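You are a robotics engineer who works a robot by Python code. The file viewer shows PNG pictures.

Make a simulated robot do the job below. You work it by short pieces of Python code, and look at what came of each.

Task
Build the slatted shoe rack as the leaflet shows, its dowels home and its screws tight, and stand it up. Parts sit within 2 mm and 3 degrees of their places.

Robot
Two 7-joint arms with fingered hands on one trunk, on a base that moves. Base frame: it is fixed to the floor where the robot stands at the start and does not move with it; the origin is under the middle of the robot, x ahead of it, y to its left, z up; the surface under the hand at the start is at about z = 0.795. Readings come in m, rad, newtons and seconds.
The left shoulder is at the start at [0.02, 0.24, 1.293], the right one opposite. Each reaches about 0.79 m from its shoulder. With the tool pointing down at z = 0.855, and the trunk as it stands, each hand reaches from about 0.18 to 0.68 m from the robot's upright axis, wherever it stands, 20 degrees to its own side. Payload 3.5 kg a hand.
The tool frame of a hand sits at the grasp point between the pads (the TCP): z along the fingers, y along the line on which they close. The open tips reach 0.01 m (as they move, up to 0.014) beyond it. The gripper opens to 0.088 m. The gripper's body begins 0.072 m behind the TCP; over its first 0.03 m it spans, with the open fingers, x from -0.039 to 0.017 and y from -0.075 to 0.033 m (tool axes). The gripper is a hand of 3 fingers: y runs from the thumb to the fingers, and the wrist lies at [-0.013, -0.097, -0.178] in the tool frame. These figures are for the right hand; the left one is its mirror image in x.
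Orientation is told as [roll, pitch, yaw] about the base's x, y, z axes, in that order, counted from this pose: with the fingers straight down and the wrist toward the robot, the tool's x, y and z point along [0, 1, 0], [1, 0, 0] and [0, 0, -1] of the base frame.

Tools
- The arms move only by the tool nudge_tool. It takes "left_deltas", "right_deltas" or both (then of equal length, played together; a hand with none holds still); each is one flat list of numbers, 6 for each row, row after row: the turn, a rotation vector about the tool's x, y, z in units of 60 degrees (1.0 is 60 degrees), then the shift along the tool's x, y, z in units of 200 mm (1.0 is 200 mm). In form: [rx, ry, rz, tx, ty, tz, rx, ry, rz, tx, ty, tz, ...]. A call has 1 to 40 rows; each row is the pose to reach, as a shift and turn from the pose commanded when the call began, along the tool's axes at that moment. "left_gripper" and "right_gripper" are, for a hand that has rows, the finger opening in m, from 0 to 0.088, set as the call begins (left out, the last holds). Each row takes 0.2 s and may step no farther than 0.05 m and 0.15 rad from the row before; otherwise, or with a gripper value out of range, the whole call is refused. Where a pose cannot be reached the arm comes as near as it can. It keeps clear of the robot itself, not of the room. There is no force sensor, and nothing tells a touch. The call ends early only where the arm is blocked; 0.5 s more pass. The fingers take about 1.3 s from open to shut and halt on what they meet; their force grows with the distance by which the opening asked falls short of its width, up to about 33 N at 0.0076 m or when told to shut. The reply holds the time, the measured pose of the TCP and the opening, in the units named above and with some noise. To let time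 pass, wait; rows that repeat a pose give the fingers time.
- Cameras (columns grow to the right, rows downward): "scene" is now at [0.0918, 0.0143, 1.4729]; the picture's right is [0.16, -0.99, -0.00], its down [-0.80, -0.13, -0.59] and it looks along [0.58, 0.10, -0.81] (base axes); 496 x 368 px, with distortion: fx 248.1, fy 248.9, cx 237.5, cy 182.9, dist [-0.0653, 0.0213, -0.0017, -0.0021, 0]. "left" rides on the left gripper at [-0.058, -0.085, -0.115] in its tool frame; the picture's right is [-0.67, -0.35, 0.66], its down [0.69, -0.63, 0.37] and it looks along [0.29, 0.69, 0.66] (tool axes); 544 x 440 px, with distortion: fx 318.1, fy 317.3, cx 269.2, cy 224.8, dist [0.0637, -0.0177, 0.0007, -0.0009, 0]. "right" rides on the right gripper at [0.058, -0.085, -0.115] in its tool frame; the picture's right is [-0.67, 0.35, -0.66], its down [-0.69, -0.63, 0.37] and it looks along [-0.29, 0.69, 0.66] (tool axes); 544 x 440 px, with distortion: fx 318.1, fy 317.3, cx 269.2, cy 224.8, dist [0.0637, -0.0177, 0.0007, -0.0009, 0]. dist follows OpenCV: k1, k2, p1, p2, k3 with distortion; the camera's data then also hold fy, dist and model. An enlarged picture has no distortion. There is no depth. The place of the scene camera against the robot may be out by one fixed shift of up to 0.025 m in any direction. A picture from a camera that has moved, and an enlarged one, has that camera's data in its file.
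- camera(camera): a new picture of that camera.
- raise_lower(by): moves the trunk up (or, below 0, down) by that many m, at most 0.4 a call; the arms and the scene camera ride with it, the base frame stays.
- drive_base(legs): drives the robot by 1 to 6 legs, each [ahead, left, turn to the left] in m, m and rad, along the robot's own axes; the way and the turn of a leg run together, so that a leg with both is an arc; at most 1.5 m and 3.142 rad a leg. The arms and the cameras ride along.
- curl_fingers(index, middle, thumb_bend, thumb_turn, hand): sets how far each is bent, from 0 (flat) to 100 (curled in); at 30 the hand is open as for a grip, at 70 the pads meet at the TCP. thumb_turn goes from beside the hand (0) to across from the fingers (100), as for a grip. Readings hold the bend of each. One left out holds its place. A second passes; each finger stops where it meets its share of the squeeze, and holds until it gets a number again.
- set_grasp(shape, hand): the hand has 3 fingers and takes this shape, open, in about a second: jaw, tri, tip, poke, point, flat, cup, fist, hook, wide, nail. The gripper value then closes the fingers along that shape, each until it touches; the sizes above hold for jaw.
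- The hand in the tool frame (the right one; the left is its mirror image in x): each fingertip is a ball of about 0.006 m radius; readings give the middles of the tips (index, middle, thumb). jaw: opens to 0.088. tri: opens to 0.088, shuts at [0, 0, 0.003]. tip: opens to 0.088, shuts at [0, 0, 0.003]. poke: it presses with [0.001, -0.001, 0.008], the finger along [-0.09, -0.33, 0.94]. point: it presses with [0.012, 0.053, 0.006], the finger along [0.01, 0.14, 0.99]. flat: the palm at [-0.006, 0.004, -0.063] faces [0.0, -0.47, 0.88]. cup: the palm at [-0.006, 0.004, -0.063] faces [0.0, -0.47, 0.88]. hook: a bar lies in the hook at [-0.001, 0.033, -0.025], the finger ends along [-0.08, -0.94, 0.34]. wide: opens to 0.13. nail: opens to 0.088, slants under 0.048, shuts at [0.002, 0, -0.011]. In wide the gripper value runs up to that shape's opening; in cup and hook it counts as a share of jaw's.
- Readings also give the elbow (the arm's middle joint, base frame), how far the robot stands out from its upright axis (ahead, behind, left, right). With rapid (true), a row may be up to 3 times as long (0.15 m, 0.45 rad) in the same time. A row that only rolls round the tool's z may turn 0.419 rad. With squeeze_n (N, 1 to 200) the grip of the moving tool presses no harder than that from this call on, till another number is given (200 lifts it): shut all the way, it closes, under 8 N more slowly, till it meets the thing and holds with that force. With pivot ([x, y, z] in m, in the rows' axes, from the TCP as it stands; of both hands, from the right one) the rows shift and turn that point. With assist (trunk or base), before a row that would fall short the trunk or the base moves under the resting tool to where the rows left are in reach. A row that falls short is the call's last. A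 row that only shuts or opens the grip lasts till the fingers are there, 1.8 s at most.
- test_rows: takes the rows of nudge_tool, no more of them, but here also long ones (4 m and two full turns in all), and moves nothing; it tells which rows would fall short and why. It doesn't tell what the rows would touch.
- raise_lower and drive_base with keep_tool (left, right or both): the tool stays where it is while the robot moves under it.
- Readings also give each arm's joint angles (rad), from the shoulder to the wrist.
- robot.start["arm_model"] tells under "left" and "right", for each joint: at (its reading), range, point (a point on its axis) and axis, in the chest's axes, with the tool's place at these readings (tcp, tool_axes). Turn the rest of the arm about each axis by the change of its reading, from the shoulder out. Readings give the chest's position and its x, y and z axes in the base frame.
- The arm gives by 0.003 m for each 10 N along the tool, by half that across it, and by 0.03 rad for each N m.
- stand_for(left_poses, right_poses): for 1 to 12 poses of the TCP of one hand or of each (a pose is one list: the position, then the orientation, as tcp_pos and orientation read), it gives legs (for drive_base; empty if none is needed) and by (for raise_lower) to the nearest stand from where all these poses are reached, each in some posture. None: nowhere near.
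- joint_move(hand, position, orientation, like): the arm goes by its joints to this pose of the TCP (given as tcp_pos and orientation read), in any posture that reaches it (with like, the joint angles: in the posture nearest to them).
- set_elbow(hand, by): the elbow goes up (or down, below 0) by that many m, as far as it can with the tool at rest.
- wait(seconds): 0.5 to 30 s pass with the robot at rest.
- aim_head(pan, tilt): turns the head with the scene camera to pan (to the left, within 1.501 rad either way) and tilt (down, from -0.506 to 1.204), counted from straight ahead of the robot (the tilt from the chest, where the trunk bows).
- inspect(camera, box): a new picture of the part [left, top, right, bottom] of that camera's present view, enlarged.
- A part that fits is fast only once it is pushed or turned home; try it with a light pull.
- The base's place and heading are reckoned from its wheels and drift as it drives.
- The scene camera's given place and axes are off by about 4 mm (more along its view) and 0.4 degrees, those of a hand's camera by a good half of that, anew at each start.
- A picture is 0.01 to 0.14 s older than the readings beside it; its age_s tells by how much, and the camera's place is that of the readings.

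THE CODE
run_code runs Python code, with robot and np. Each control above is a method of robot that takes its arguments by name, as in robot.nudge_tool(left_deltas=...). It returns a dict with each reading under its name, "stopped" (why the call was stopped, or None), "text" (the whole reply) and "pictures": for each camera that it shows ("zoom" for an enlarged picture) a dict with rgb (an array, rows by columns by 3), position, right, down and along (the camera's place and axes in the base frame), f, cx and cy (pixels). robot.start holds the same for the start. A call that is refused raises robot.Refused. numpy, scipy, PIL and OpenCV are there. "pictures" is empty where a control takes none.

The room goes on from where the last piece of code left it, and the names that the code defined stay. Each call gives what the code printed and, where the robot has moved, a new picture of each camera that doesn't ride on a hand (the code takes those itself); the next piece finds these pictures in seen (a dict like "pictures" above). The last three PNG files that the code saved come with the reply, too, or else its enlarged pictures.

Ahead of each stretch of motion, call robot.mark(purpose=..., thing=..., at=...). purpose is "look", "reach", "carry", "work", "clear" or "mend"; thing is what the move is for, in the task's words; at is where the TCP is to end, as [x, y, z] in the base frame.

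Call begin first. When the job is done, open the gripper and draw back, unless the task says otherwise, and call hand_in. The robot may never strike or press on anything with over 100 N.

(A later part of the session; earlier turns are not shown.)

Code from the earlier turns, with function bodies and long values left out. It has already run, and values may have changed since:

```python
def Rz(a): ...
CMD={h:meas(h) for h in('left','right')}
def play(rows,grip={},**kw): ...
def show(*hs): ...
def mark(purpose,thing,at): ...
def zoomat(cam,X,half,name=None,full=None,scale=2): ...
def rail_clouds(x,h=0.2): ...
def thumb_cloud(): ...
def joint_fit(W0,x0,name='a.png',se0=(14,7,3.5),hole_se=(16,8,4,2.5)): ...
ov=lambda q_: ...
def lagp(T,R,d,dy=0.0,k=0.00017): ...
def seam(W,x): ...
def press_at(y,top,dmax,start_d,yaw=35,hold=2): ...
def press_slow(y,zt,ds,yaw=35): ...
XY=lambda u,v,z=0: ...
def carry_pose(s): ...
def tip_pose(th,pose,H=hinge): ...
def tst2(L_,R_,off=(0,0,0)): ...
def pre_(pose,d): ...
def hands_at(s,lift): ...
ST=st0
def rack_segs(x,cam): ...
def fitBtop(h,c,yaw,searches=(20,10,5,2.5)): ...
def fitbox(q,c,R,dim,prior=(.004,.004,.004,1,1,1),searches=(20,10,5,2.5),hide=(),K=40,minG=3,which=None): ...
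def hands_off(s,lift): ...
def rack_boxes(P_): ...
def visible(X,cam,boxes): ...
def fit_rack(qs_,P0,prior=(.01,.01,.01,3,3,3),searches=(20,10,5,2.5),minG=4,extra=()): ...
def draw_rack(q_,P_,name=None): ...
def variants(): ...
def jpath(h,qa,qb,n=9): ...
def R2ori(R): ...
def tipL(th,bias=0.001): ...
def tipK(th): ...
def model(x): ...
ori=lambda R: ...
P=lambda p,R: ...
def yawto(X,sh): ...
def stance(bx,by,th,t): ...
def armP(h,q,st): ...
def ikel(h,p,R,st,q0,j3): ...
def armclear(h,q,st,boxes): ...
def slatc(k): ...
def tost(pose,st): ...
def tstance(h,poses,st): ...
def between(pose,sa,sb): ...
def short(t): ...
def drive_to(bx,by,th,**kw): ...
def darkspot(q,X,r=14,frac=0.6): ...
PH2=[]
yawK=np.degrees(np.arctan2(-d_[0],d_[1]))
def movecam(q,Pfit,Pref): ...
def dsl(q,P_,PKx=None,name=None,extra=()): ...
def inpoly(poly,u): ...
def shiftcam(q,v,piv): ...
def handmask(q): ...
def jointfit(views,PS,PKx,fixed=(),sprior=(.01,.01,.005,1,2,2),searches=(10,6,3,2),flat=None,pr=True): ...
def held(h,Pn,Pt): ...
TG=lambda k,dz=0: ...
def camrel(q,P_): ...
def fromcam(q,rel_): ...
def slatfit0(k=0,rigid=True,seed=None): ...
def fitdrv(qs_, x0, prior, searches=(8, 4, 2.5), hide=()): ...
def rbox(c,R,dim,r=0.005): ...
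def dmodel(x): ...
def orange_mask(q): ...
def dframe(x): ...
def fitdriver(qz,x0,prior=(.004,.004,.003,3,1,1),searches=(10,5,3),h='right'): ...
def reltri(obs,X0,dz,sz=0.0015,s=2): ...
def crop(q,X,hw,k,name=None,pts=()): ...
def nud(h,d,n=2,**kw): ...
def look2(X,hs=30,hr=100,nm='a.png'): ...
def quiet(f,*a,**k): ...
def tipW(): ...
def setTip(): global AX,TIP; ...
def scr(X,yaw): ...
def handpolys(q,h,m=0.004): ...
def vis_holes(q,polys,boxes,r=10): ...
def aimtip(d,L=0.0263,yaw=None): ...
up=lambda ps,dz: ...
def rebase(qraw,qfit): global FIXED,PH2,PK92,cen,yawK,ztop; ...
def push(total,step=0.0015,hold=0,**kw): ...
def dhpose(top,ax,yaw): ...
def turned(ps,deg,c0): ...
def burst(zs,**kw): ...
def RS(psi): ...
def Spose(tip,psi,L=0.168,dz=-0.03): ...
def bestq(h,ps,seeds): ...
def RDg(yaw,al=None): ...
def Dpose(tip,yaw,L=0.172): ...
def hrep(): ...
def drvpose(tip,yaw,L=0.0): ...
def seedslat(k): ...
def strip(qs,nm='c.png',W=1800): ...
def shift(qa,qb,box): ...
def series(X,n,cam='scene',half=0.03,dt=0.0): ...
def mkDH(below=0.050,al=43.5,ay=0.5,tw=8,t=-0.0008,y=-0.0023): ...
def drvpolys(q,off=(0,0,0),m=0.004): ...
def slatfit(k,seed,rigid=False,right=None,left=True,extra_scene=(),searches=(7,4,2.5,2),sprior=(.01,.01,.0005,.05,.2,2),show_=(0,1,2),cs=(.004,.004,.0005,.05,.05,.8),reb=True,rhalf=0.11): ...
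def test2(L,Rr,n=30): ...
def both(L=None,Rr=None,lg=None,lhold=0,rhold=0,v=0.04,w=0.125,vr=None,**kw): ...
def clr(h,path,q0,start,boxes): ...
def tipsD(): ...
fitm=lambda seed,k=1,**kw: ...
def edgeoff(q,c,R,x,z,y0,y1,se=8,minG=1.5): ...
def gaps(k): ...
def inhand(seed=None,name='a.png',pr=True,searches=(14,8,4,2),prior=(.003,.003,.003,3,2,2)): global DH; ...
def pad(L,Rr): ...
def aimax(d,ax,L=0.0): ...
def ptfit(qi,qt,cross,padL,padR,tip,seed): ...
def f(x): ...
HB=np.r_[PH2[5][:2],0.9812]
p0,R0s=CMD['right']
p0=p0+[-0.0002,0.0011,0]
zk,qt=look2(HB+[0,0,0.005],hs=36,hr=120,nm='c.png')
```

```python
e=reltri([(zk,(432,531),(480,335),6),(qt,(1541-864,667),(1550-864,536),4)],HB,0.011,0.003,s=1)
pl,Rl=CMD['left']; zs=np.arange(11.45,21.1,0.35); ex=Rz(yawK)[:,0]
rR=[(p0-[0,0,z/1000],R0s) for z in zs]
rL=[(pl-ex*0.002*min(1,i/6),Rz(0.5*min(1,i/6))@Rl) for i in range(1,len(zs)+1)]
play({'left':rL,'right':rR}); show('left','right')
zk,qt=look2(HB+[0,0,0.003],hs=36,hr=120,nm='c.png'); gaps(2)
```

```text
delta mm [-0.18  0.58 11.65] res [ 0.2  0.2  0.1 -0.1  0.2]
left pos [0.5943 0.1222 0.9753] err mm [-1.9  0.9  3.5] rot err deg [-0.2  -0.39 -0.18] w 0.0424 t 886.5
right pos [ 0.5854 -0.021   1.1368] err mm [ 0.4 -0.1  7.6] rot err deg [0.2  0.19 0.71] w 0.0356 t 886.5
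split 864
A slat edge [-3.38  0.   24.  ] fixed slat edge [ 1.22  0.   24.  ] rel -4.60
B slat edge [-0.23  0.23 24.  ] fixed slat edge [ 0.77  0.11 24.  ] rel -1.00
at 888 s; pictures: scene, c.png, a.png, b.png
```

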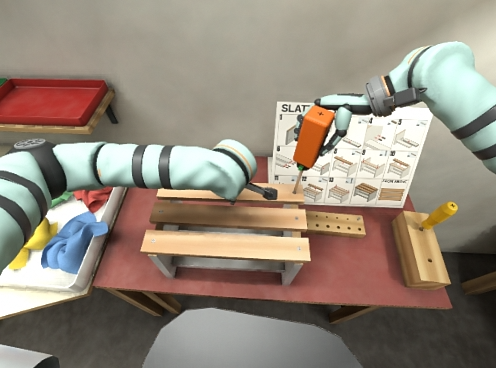

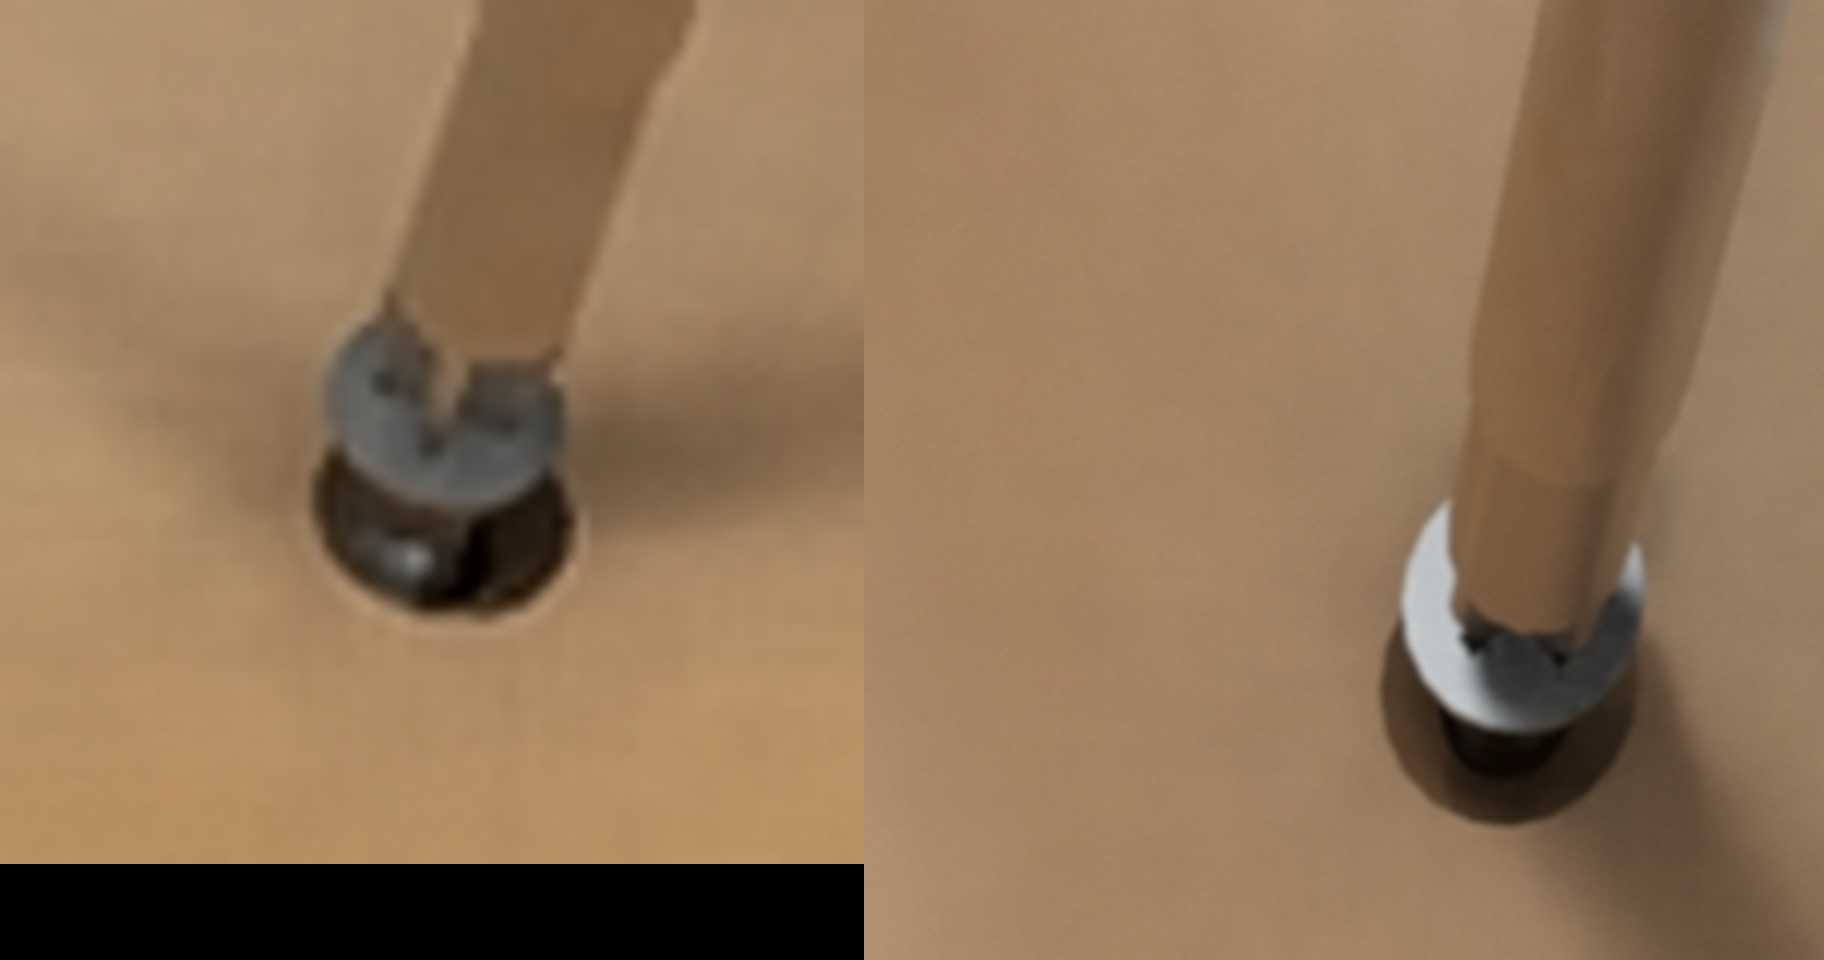

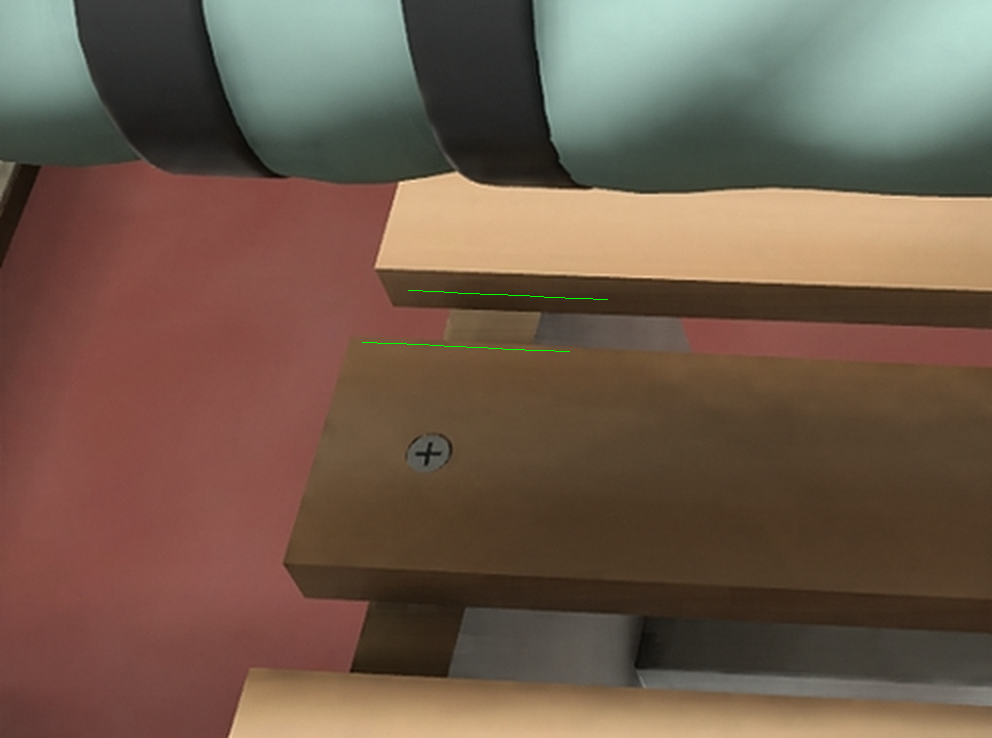

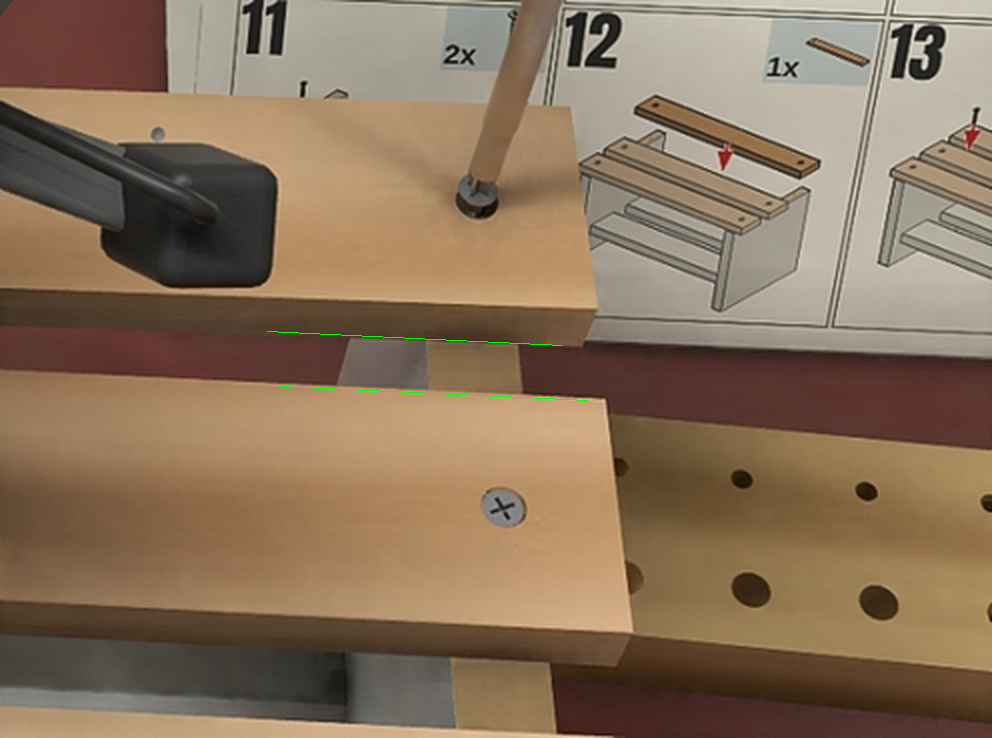

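```python
pl,Rl=CMD['left']; zs=np.arange(21.3,28.7,0.35)
rR=[(p0-[0,0,z/1000],R0s) for z in zs]
rL=[(pl+ex*0.0008*min(1,i/4),Rz(-0.2*min(1,i/4))@Rl) for i in range(1,len(zs)+1)]
play({'left':rL,'right':rR}); show('left','right')
zk,qt=look2(HB+[0,0,0.003],hs=36,hr=120,nm='c.png'); gaps(2)
```

```text
left pos [0.5965 0.1221 0.9756] err mm [-0.5  0.9  3.8] rot err deg [-0.27 -0.5   0.14] w 0.0425 t 894.0
right pos [ 0.5837 -0.0198  1.1298] err mm [-1.3  1.1  8.4] rot err deg [0.16 0.16 0.88] w 0.0366 t 894.0
split 864
A slat edge [-2.66  0.12 24.  ] fixed slat edge [ 1.23  0.11 24.  ] rel -3.89
B slat edge [-0.12  0.23 24.  ] fixed slat edge [ 0.66  0.   24.  ] rel -0.78
at 895 s; pictures: scene, c.png, a.png, b.png
```

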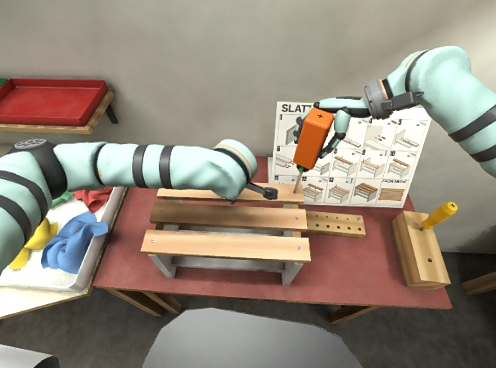

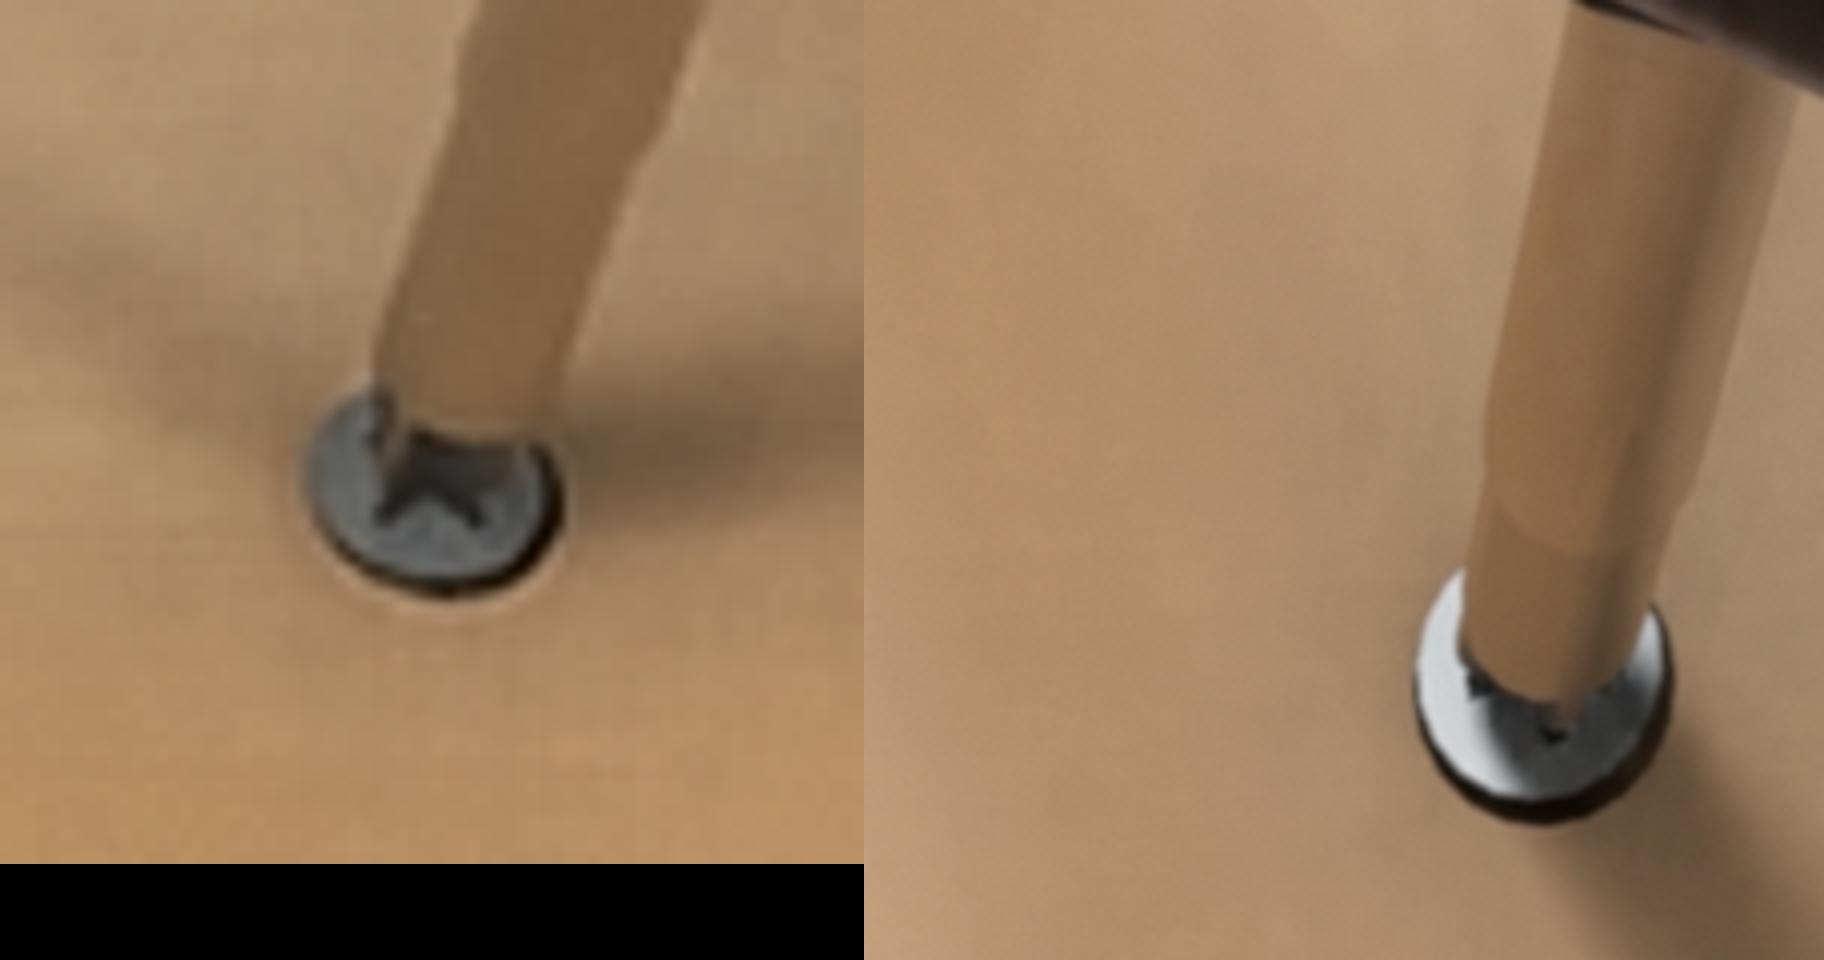

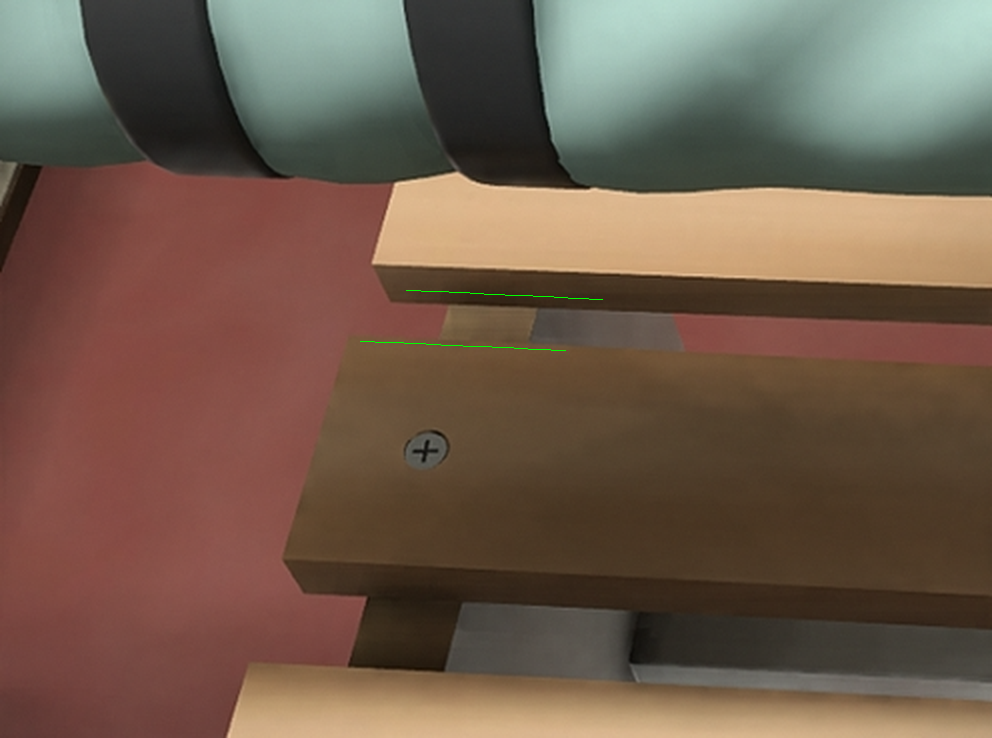

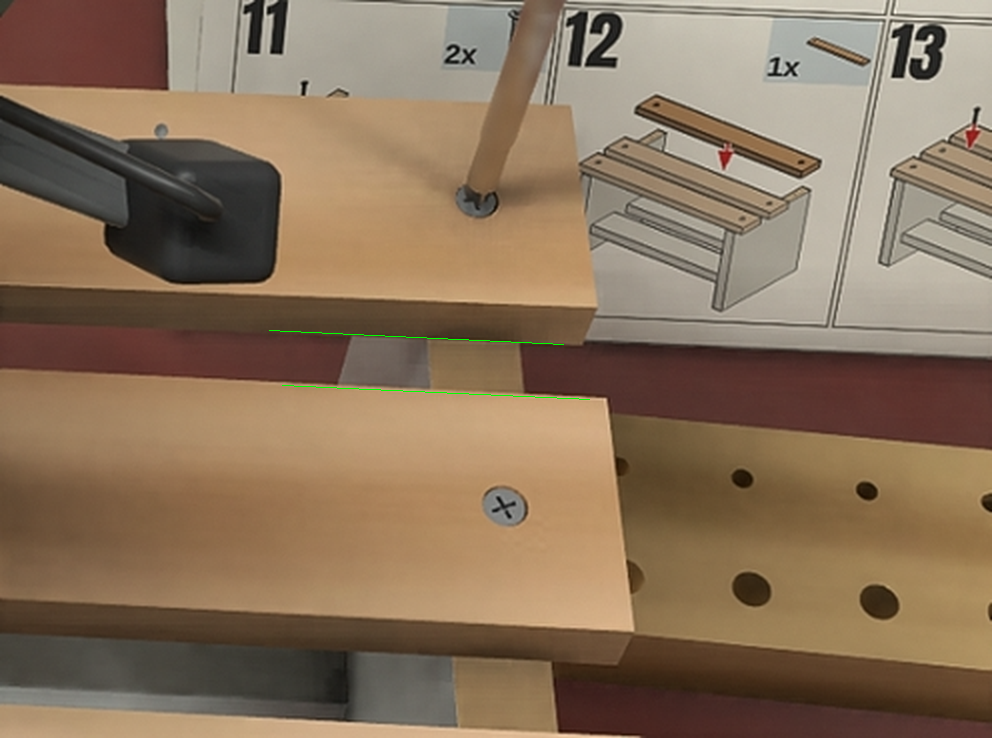

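```python
pl,Rl=CMD['left']; zs=[29,29.4,29.8,30.2,30.6,31,31.4,31.8,32.2,32.2]
rR=[(p0-[0,0,z/1000],R0s) for z in zs]
rL=[(pl+ex*0.0004,Rz(-0.1)@Rl)]*len(zs)
tk=series(HB,3,dt=.35)
play({'left':rL,'right':rR}); show('left','right')
qs_=tk(); strip([crop(q,HB,22,10) for q in qs_]); print([q['t'] for q in qs_]); gaps(2)
```

```text
left pos [0.5962 0.1223 0.9755] err mm [-1.2  1.2  3.7] rot err deg [-0.27 -0.5   0.24] w 0.0425 t 897.4
right pos [ 0.5839 -0.0195  1.1287] err mm [-1.1  1.4 10.8] rot err deg [0.05 0.29 1.28] w 0.0362 t 897.4
[None, None, None]
A slat edge [-2.6   0.12 24.  ] fixed slat edge [ 1.35  0.14 24.  ] rel -3.95
B slat edge [-0.17  0.23 24.  ] fixed slat edge [ 0.66  0.   24.  ] rel -0.84
at 898 s; pictures: scene, c.png, a.png, b.png
```

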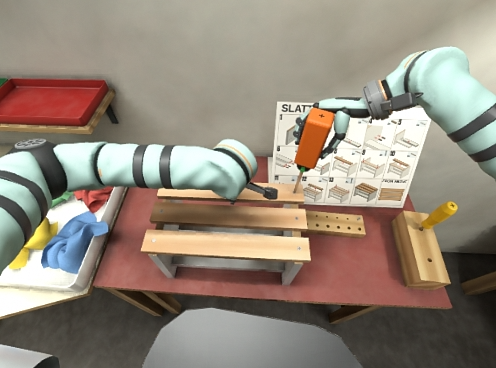

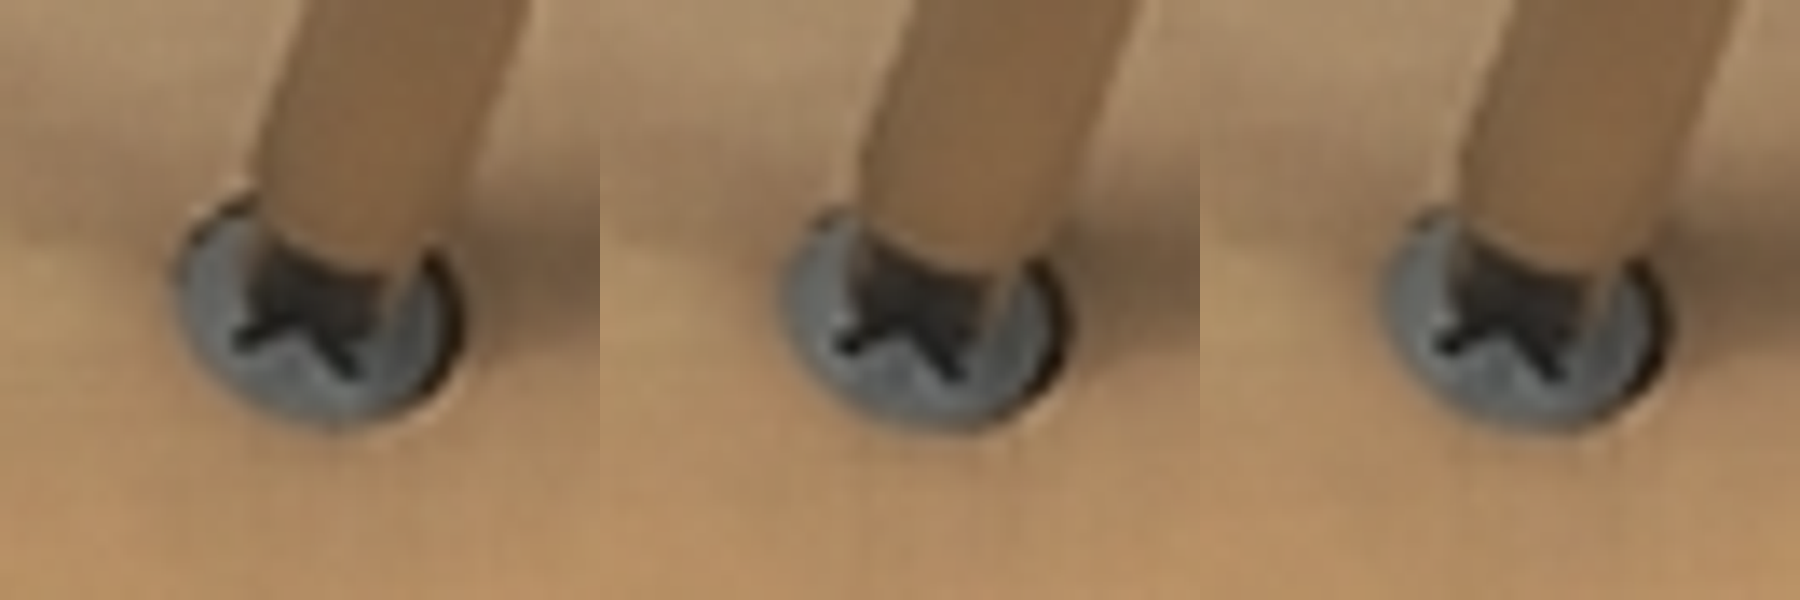

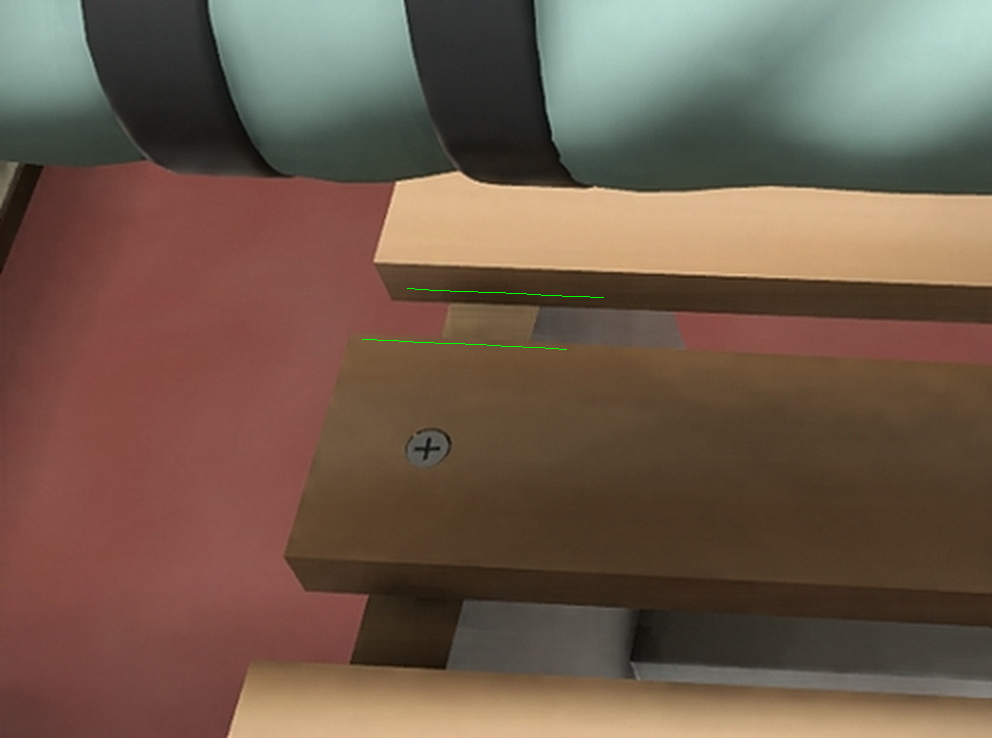

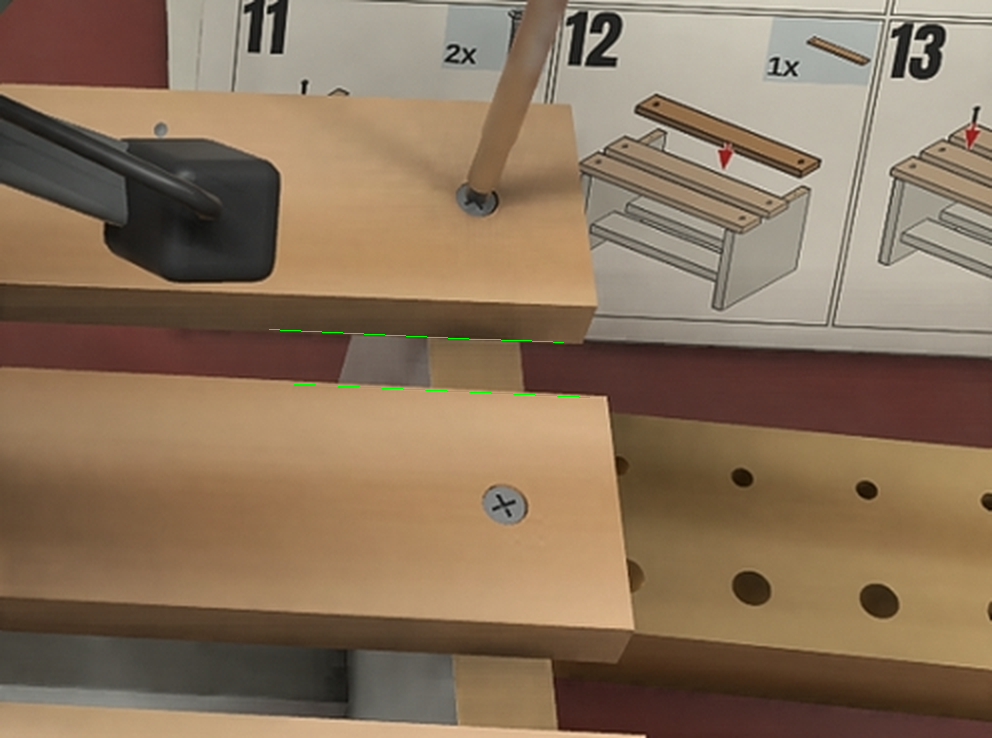

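```python
pl,Rl=CMD['left']
mark('work','rear slat: swing its left end onto the pilot hole',pl+ex*0.002)
play({'left':[(pl+ex*0.001,Rz(-0.3)@Rl),(pl+ex*0.002,Rz(-0.6)@Rl)]}); show('left'); gaps(2)
```

```text
left pos [0.5969 0.1225 0.9757] err mm [-2.5  1.6  3.9] rot err deg [-0.15 -0.45  0.14] w 0.0425 t 898.7
A slat edge [-0.36  0.   24.  ] fixed slat edge [ 2.14  0.34 24.  ] rel -2.49
B slat edge [ 0.    0.12 24.  ] fixed slat edge [ 0.66  0.11 24.  ] rel -0.66
at 899 s; pictures: scene, a.png, b.png
```

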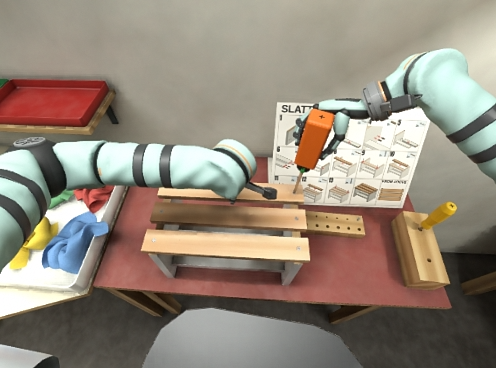

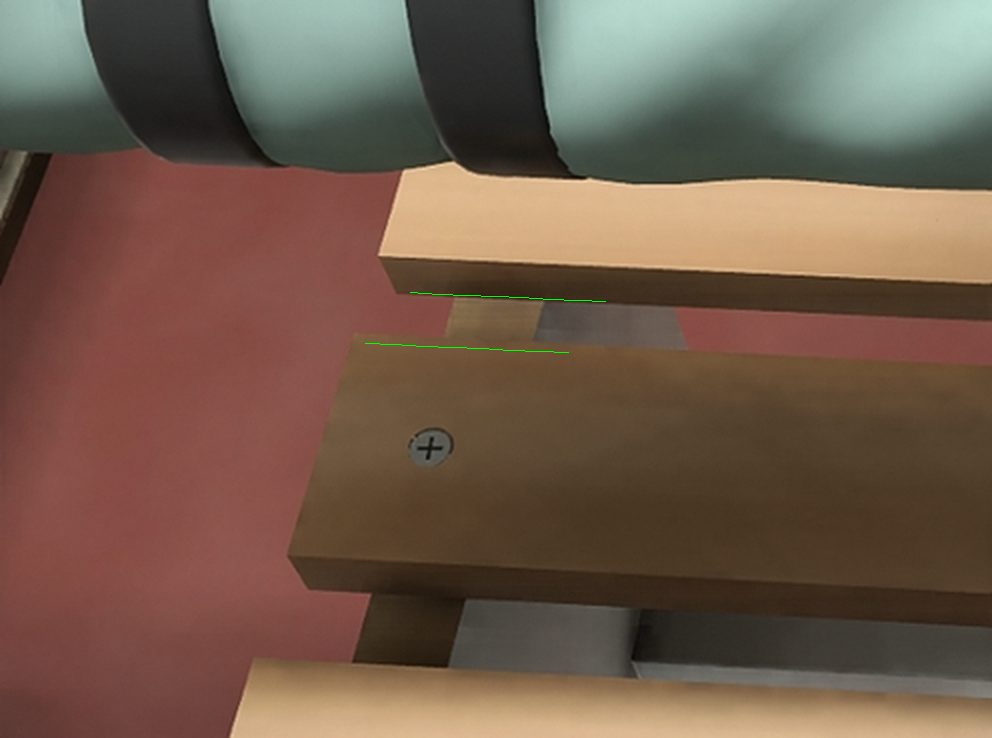

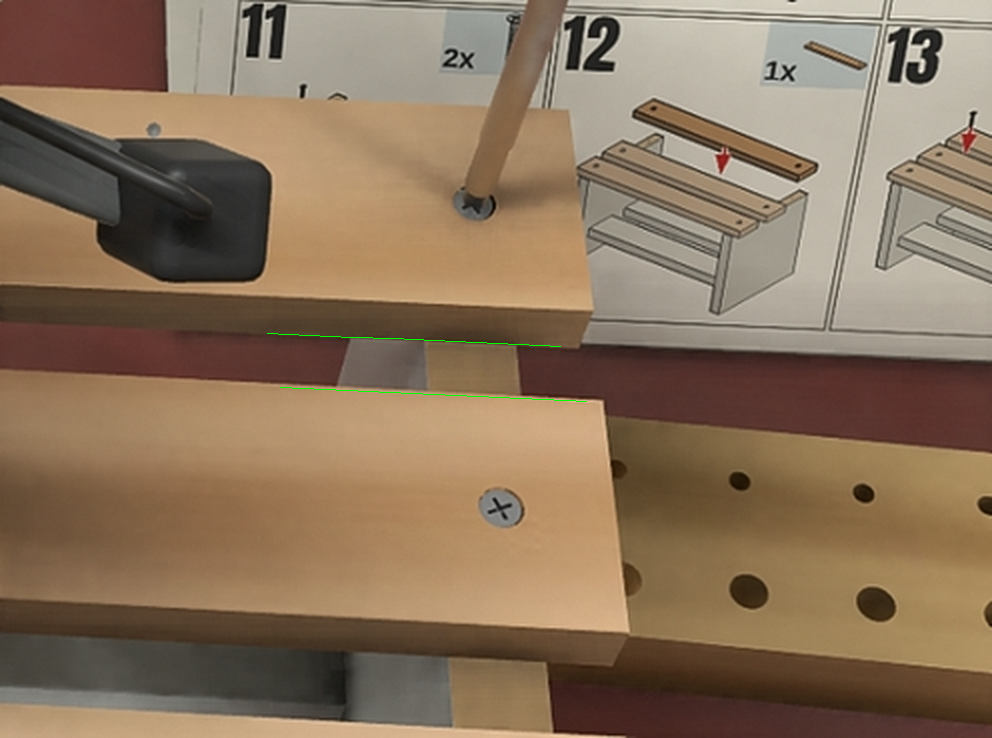

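```python
gaps(1)
# direct: front edges (bottom) of all three slats at the A end, and the panel's front edge
q=zoomat('scene',PH2[1]+[-0.02,0,0],0.13)
for k in range(3):
    c_,R_=TG(k,0.0002); print(k,'front top',np.round(edgeoff(q,c_,R_,-0.02385,0.00715,0.128,0.168,se=5),2),'front bottom',np.round(edgeoff(q,c_,R_,-0.02385,-0.00715,0.128,0.168,se=5),2),'rear top',np.round(edgeoff(q,c_,R_,0.02385,0.00715,0.128,0.168,se=5),2))
```

```text
A slat edge [ 1.55  0.21 24.  ] fixed slat edge [ 1.56  0.03 24.  ] rel -0.01
B slat edge [ 0.2  0.  24. ] fixed slat edge [ 0.53  0.1  24.  ] rel -0.32
0 front top [ 1.11  0.12 24.  ] front bottom [ 1.19  0.13 24.  ] rear top [ 1.65  0.   24.  ]
1 front top [ 1.59  0.15 24.  ] front bottom [ 1.61  0.08 24.  ] rear top [ 2.23  0.16 24.  ]
2 front top [-0.5  0.  24. ] front bottom [-0.34  0.04 24.  ] rear top [nan  0.  0.]
at 899 s; pictures: a.png, b.png
```

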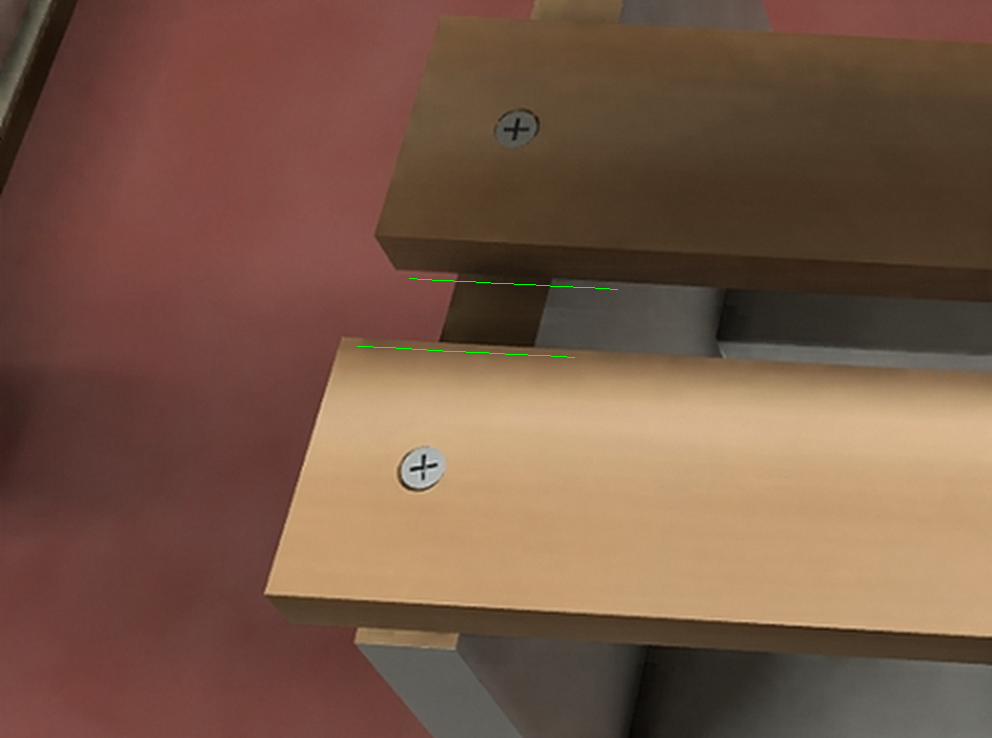

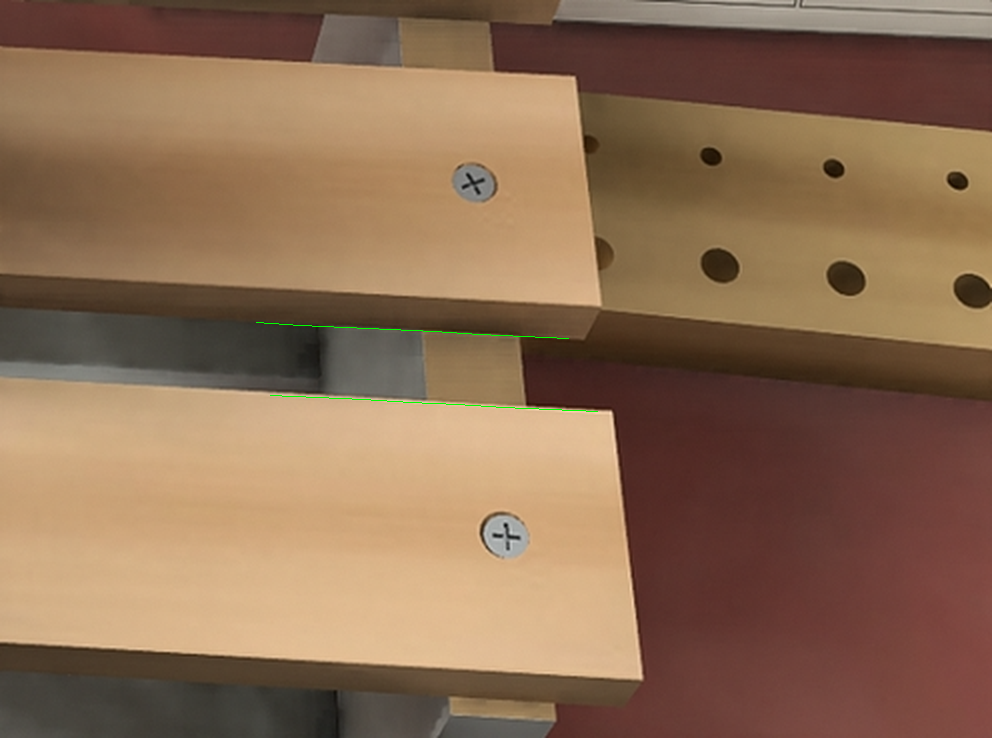

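```python
def ends():
    for nm,X,y0,y1 in (('A',PH2[1]+[-0.02,0,0],0.128,0.168),('B',PH2[4]+[-0.02,0,0],-0.168,-0.11)):
        q=zoomat('scene',X,0.13); o=[]
        for k in range(3):
            c_,R_=TG(k,0.0002); o.append(np.mean([edgeoff(q,c_,R_,-0.02385,z,y0,y1,se=6)[0] for z in (0.00715,-0.00715)]))
        print(nm,np.round(o,2),'rear vs others %.2f'%(o[2]-np.mean(o[:2])))
pl,Rl=CMD['left']
play({'left':[(pl+ex*0.0009,Rz(-0.25)@Rl),(pl+ex*0.0018,Rz(-0.5)@Rl)]}); show('left'); ends()
```

```text
left pos [0.5991 0.1222 0.9757] err mm [-2.1  1.5  3.9] rot err deg [-0.38  0.1   0.26] w 0.0425 t 899.4
A [1.62 2.03 0.92] rear vs others -0.90
B [0.06 0.36 0.08] rear vs others -0.13
at 900 s; pictures: scene, 3583_zoom.png, 3585_zoom.png
```

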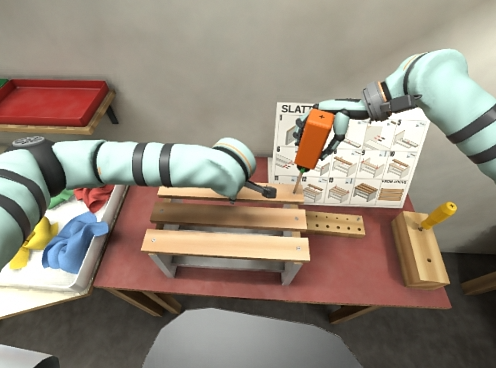

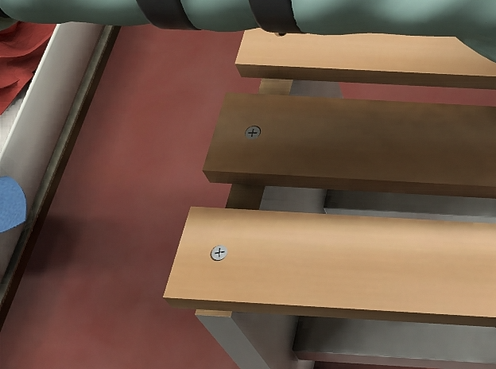

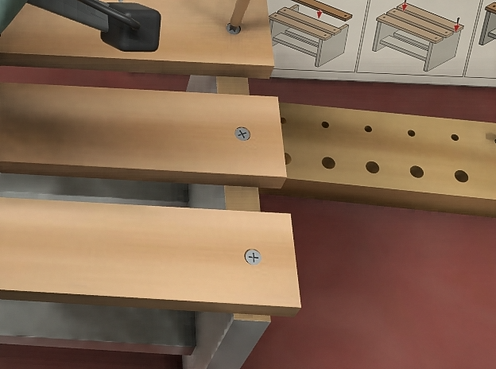

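```python
pl,Rl=CMD['left']
play({'left':[(pl+ex*0.0016,Rz(-0.3)@Rl)]*3}); show('left'); ends()
```

```text
left pos [0.5997 0.1237 0.9757] err mm [-3.1  3.1  3.9] rot err deg [-0.4  -0.07  0.05] w 0.0425 t 900.7
A [2.48 2.87 3.52] rear vs others 0.85
B [0.06 0.36 0.17] rear vs others -0.04
at 901 s; pictures: scene, 3589_zoom.png, 3591_zoom.png
```

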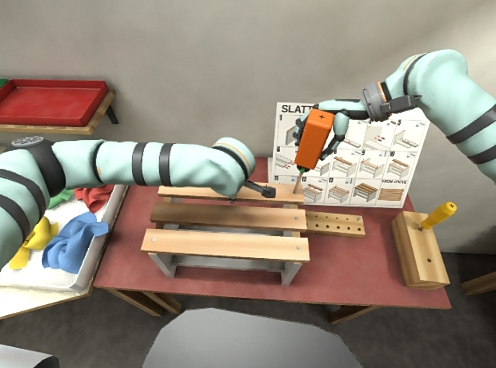

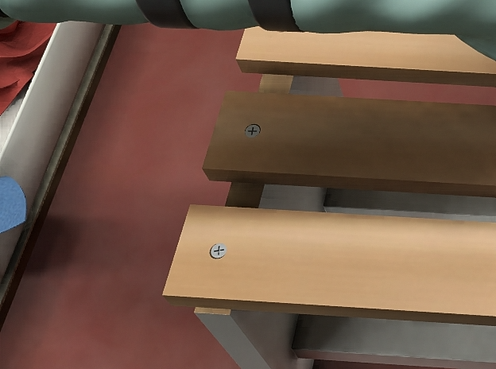

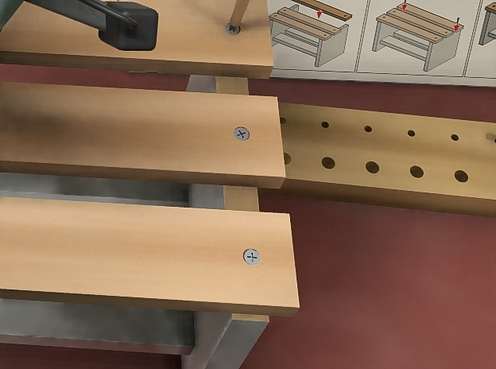

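```python
pl,Rl=CMD['left']; Lq=(pl-ex*0.003,Rz(0.3)@Rl)
mark('clear','screw 5: ease the driver off',p0)
play({'left':[(pl-ex*0.0015,Rz(0.15)@Rl),Lq,Lq,Lq],'right':[(p0-[0,0,z/1000],R0s) for z in (32.2,31,27,22)]}); show('left','right'); ends()
zk,qt=look2(HB+[0,0,0.003],hs=36,hr=120,nm='c.png')
```

```text
left pos [0.5995 0.1225 0.9749] err mm [-0.3  1.6  3.1] rot err deg [-0.35 -0.19  0.2 ] w 0.0424 t 902.0
right pos [ 0.585  -0.0202  1.1283] err mm [-0.   0.7  0.2] rot err deg [0.29 0.27 0.6 ] w 0.0356 t 902.0
A [2.46 2.81 3.41] rear vs others 0.78
B [0.12 0.36 0.25] rear vs others 0.01
split 864
at 902 s; pictures: scene, c.png
```

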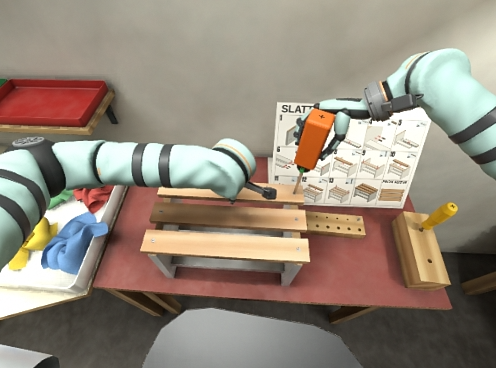

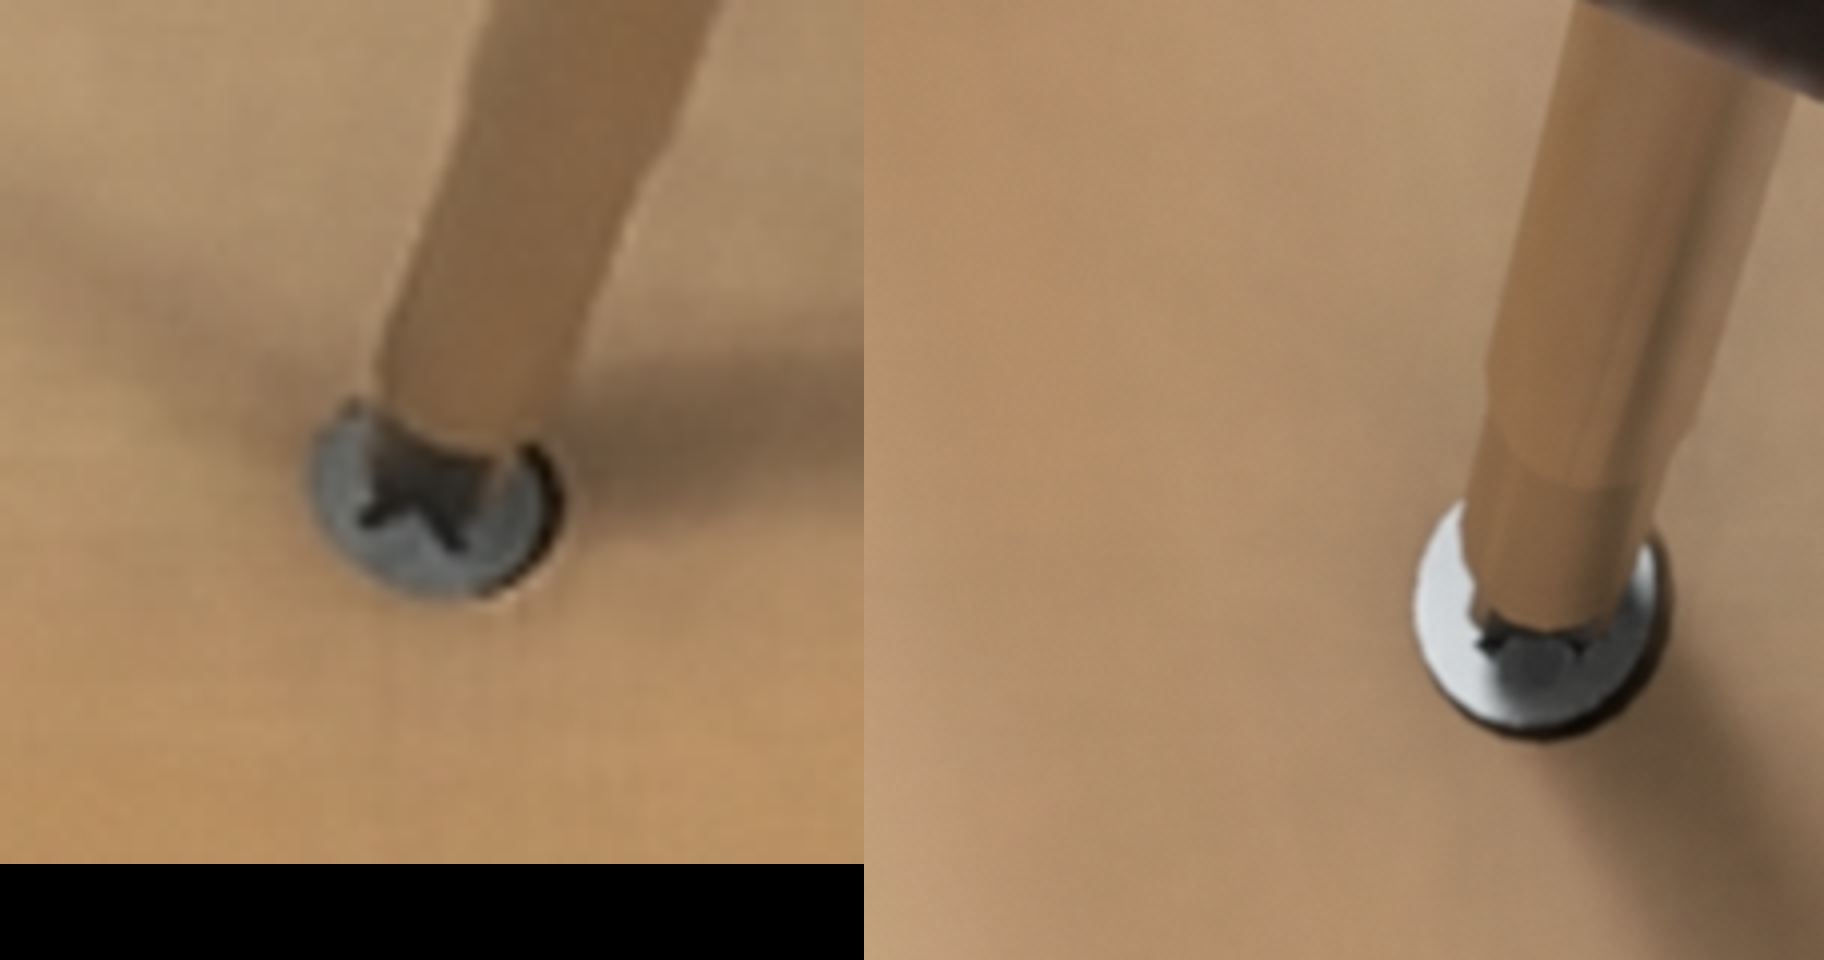

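```python
qi=inhand(seed=mkDH(0.072,35,0,13,t=-0.004),searches=(16,10,6,3,2)); hrep(); print(ST['right_fingertips'])
```

```text
inliers [[(147, 149), (1, 1)]]
902.0 pinch below top 71.4 off t,y [-6.1 -2.5] alpha 34.50 ay -0.84 twist 19.9 tip [-92.1  -4.8 124.9] world tilt [-1.08  1.34]
[[0.0054, 0.0199, 0.0034], [-0.0085, 0.0249, 0.0041], [-0.0064, -0.0276, 0.0016]]
at 902 s; pictures: a.png
```

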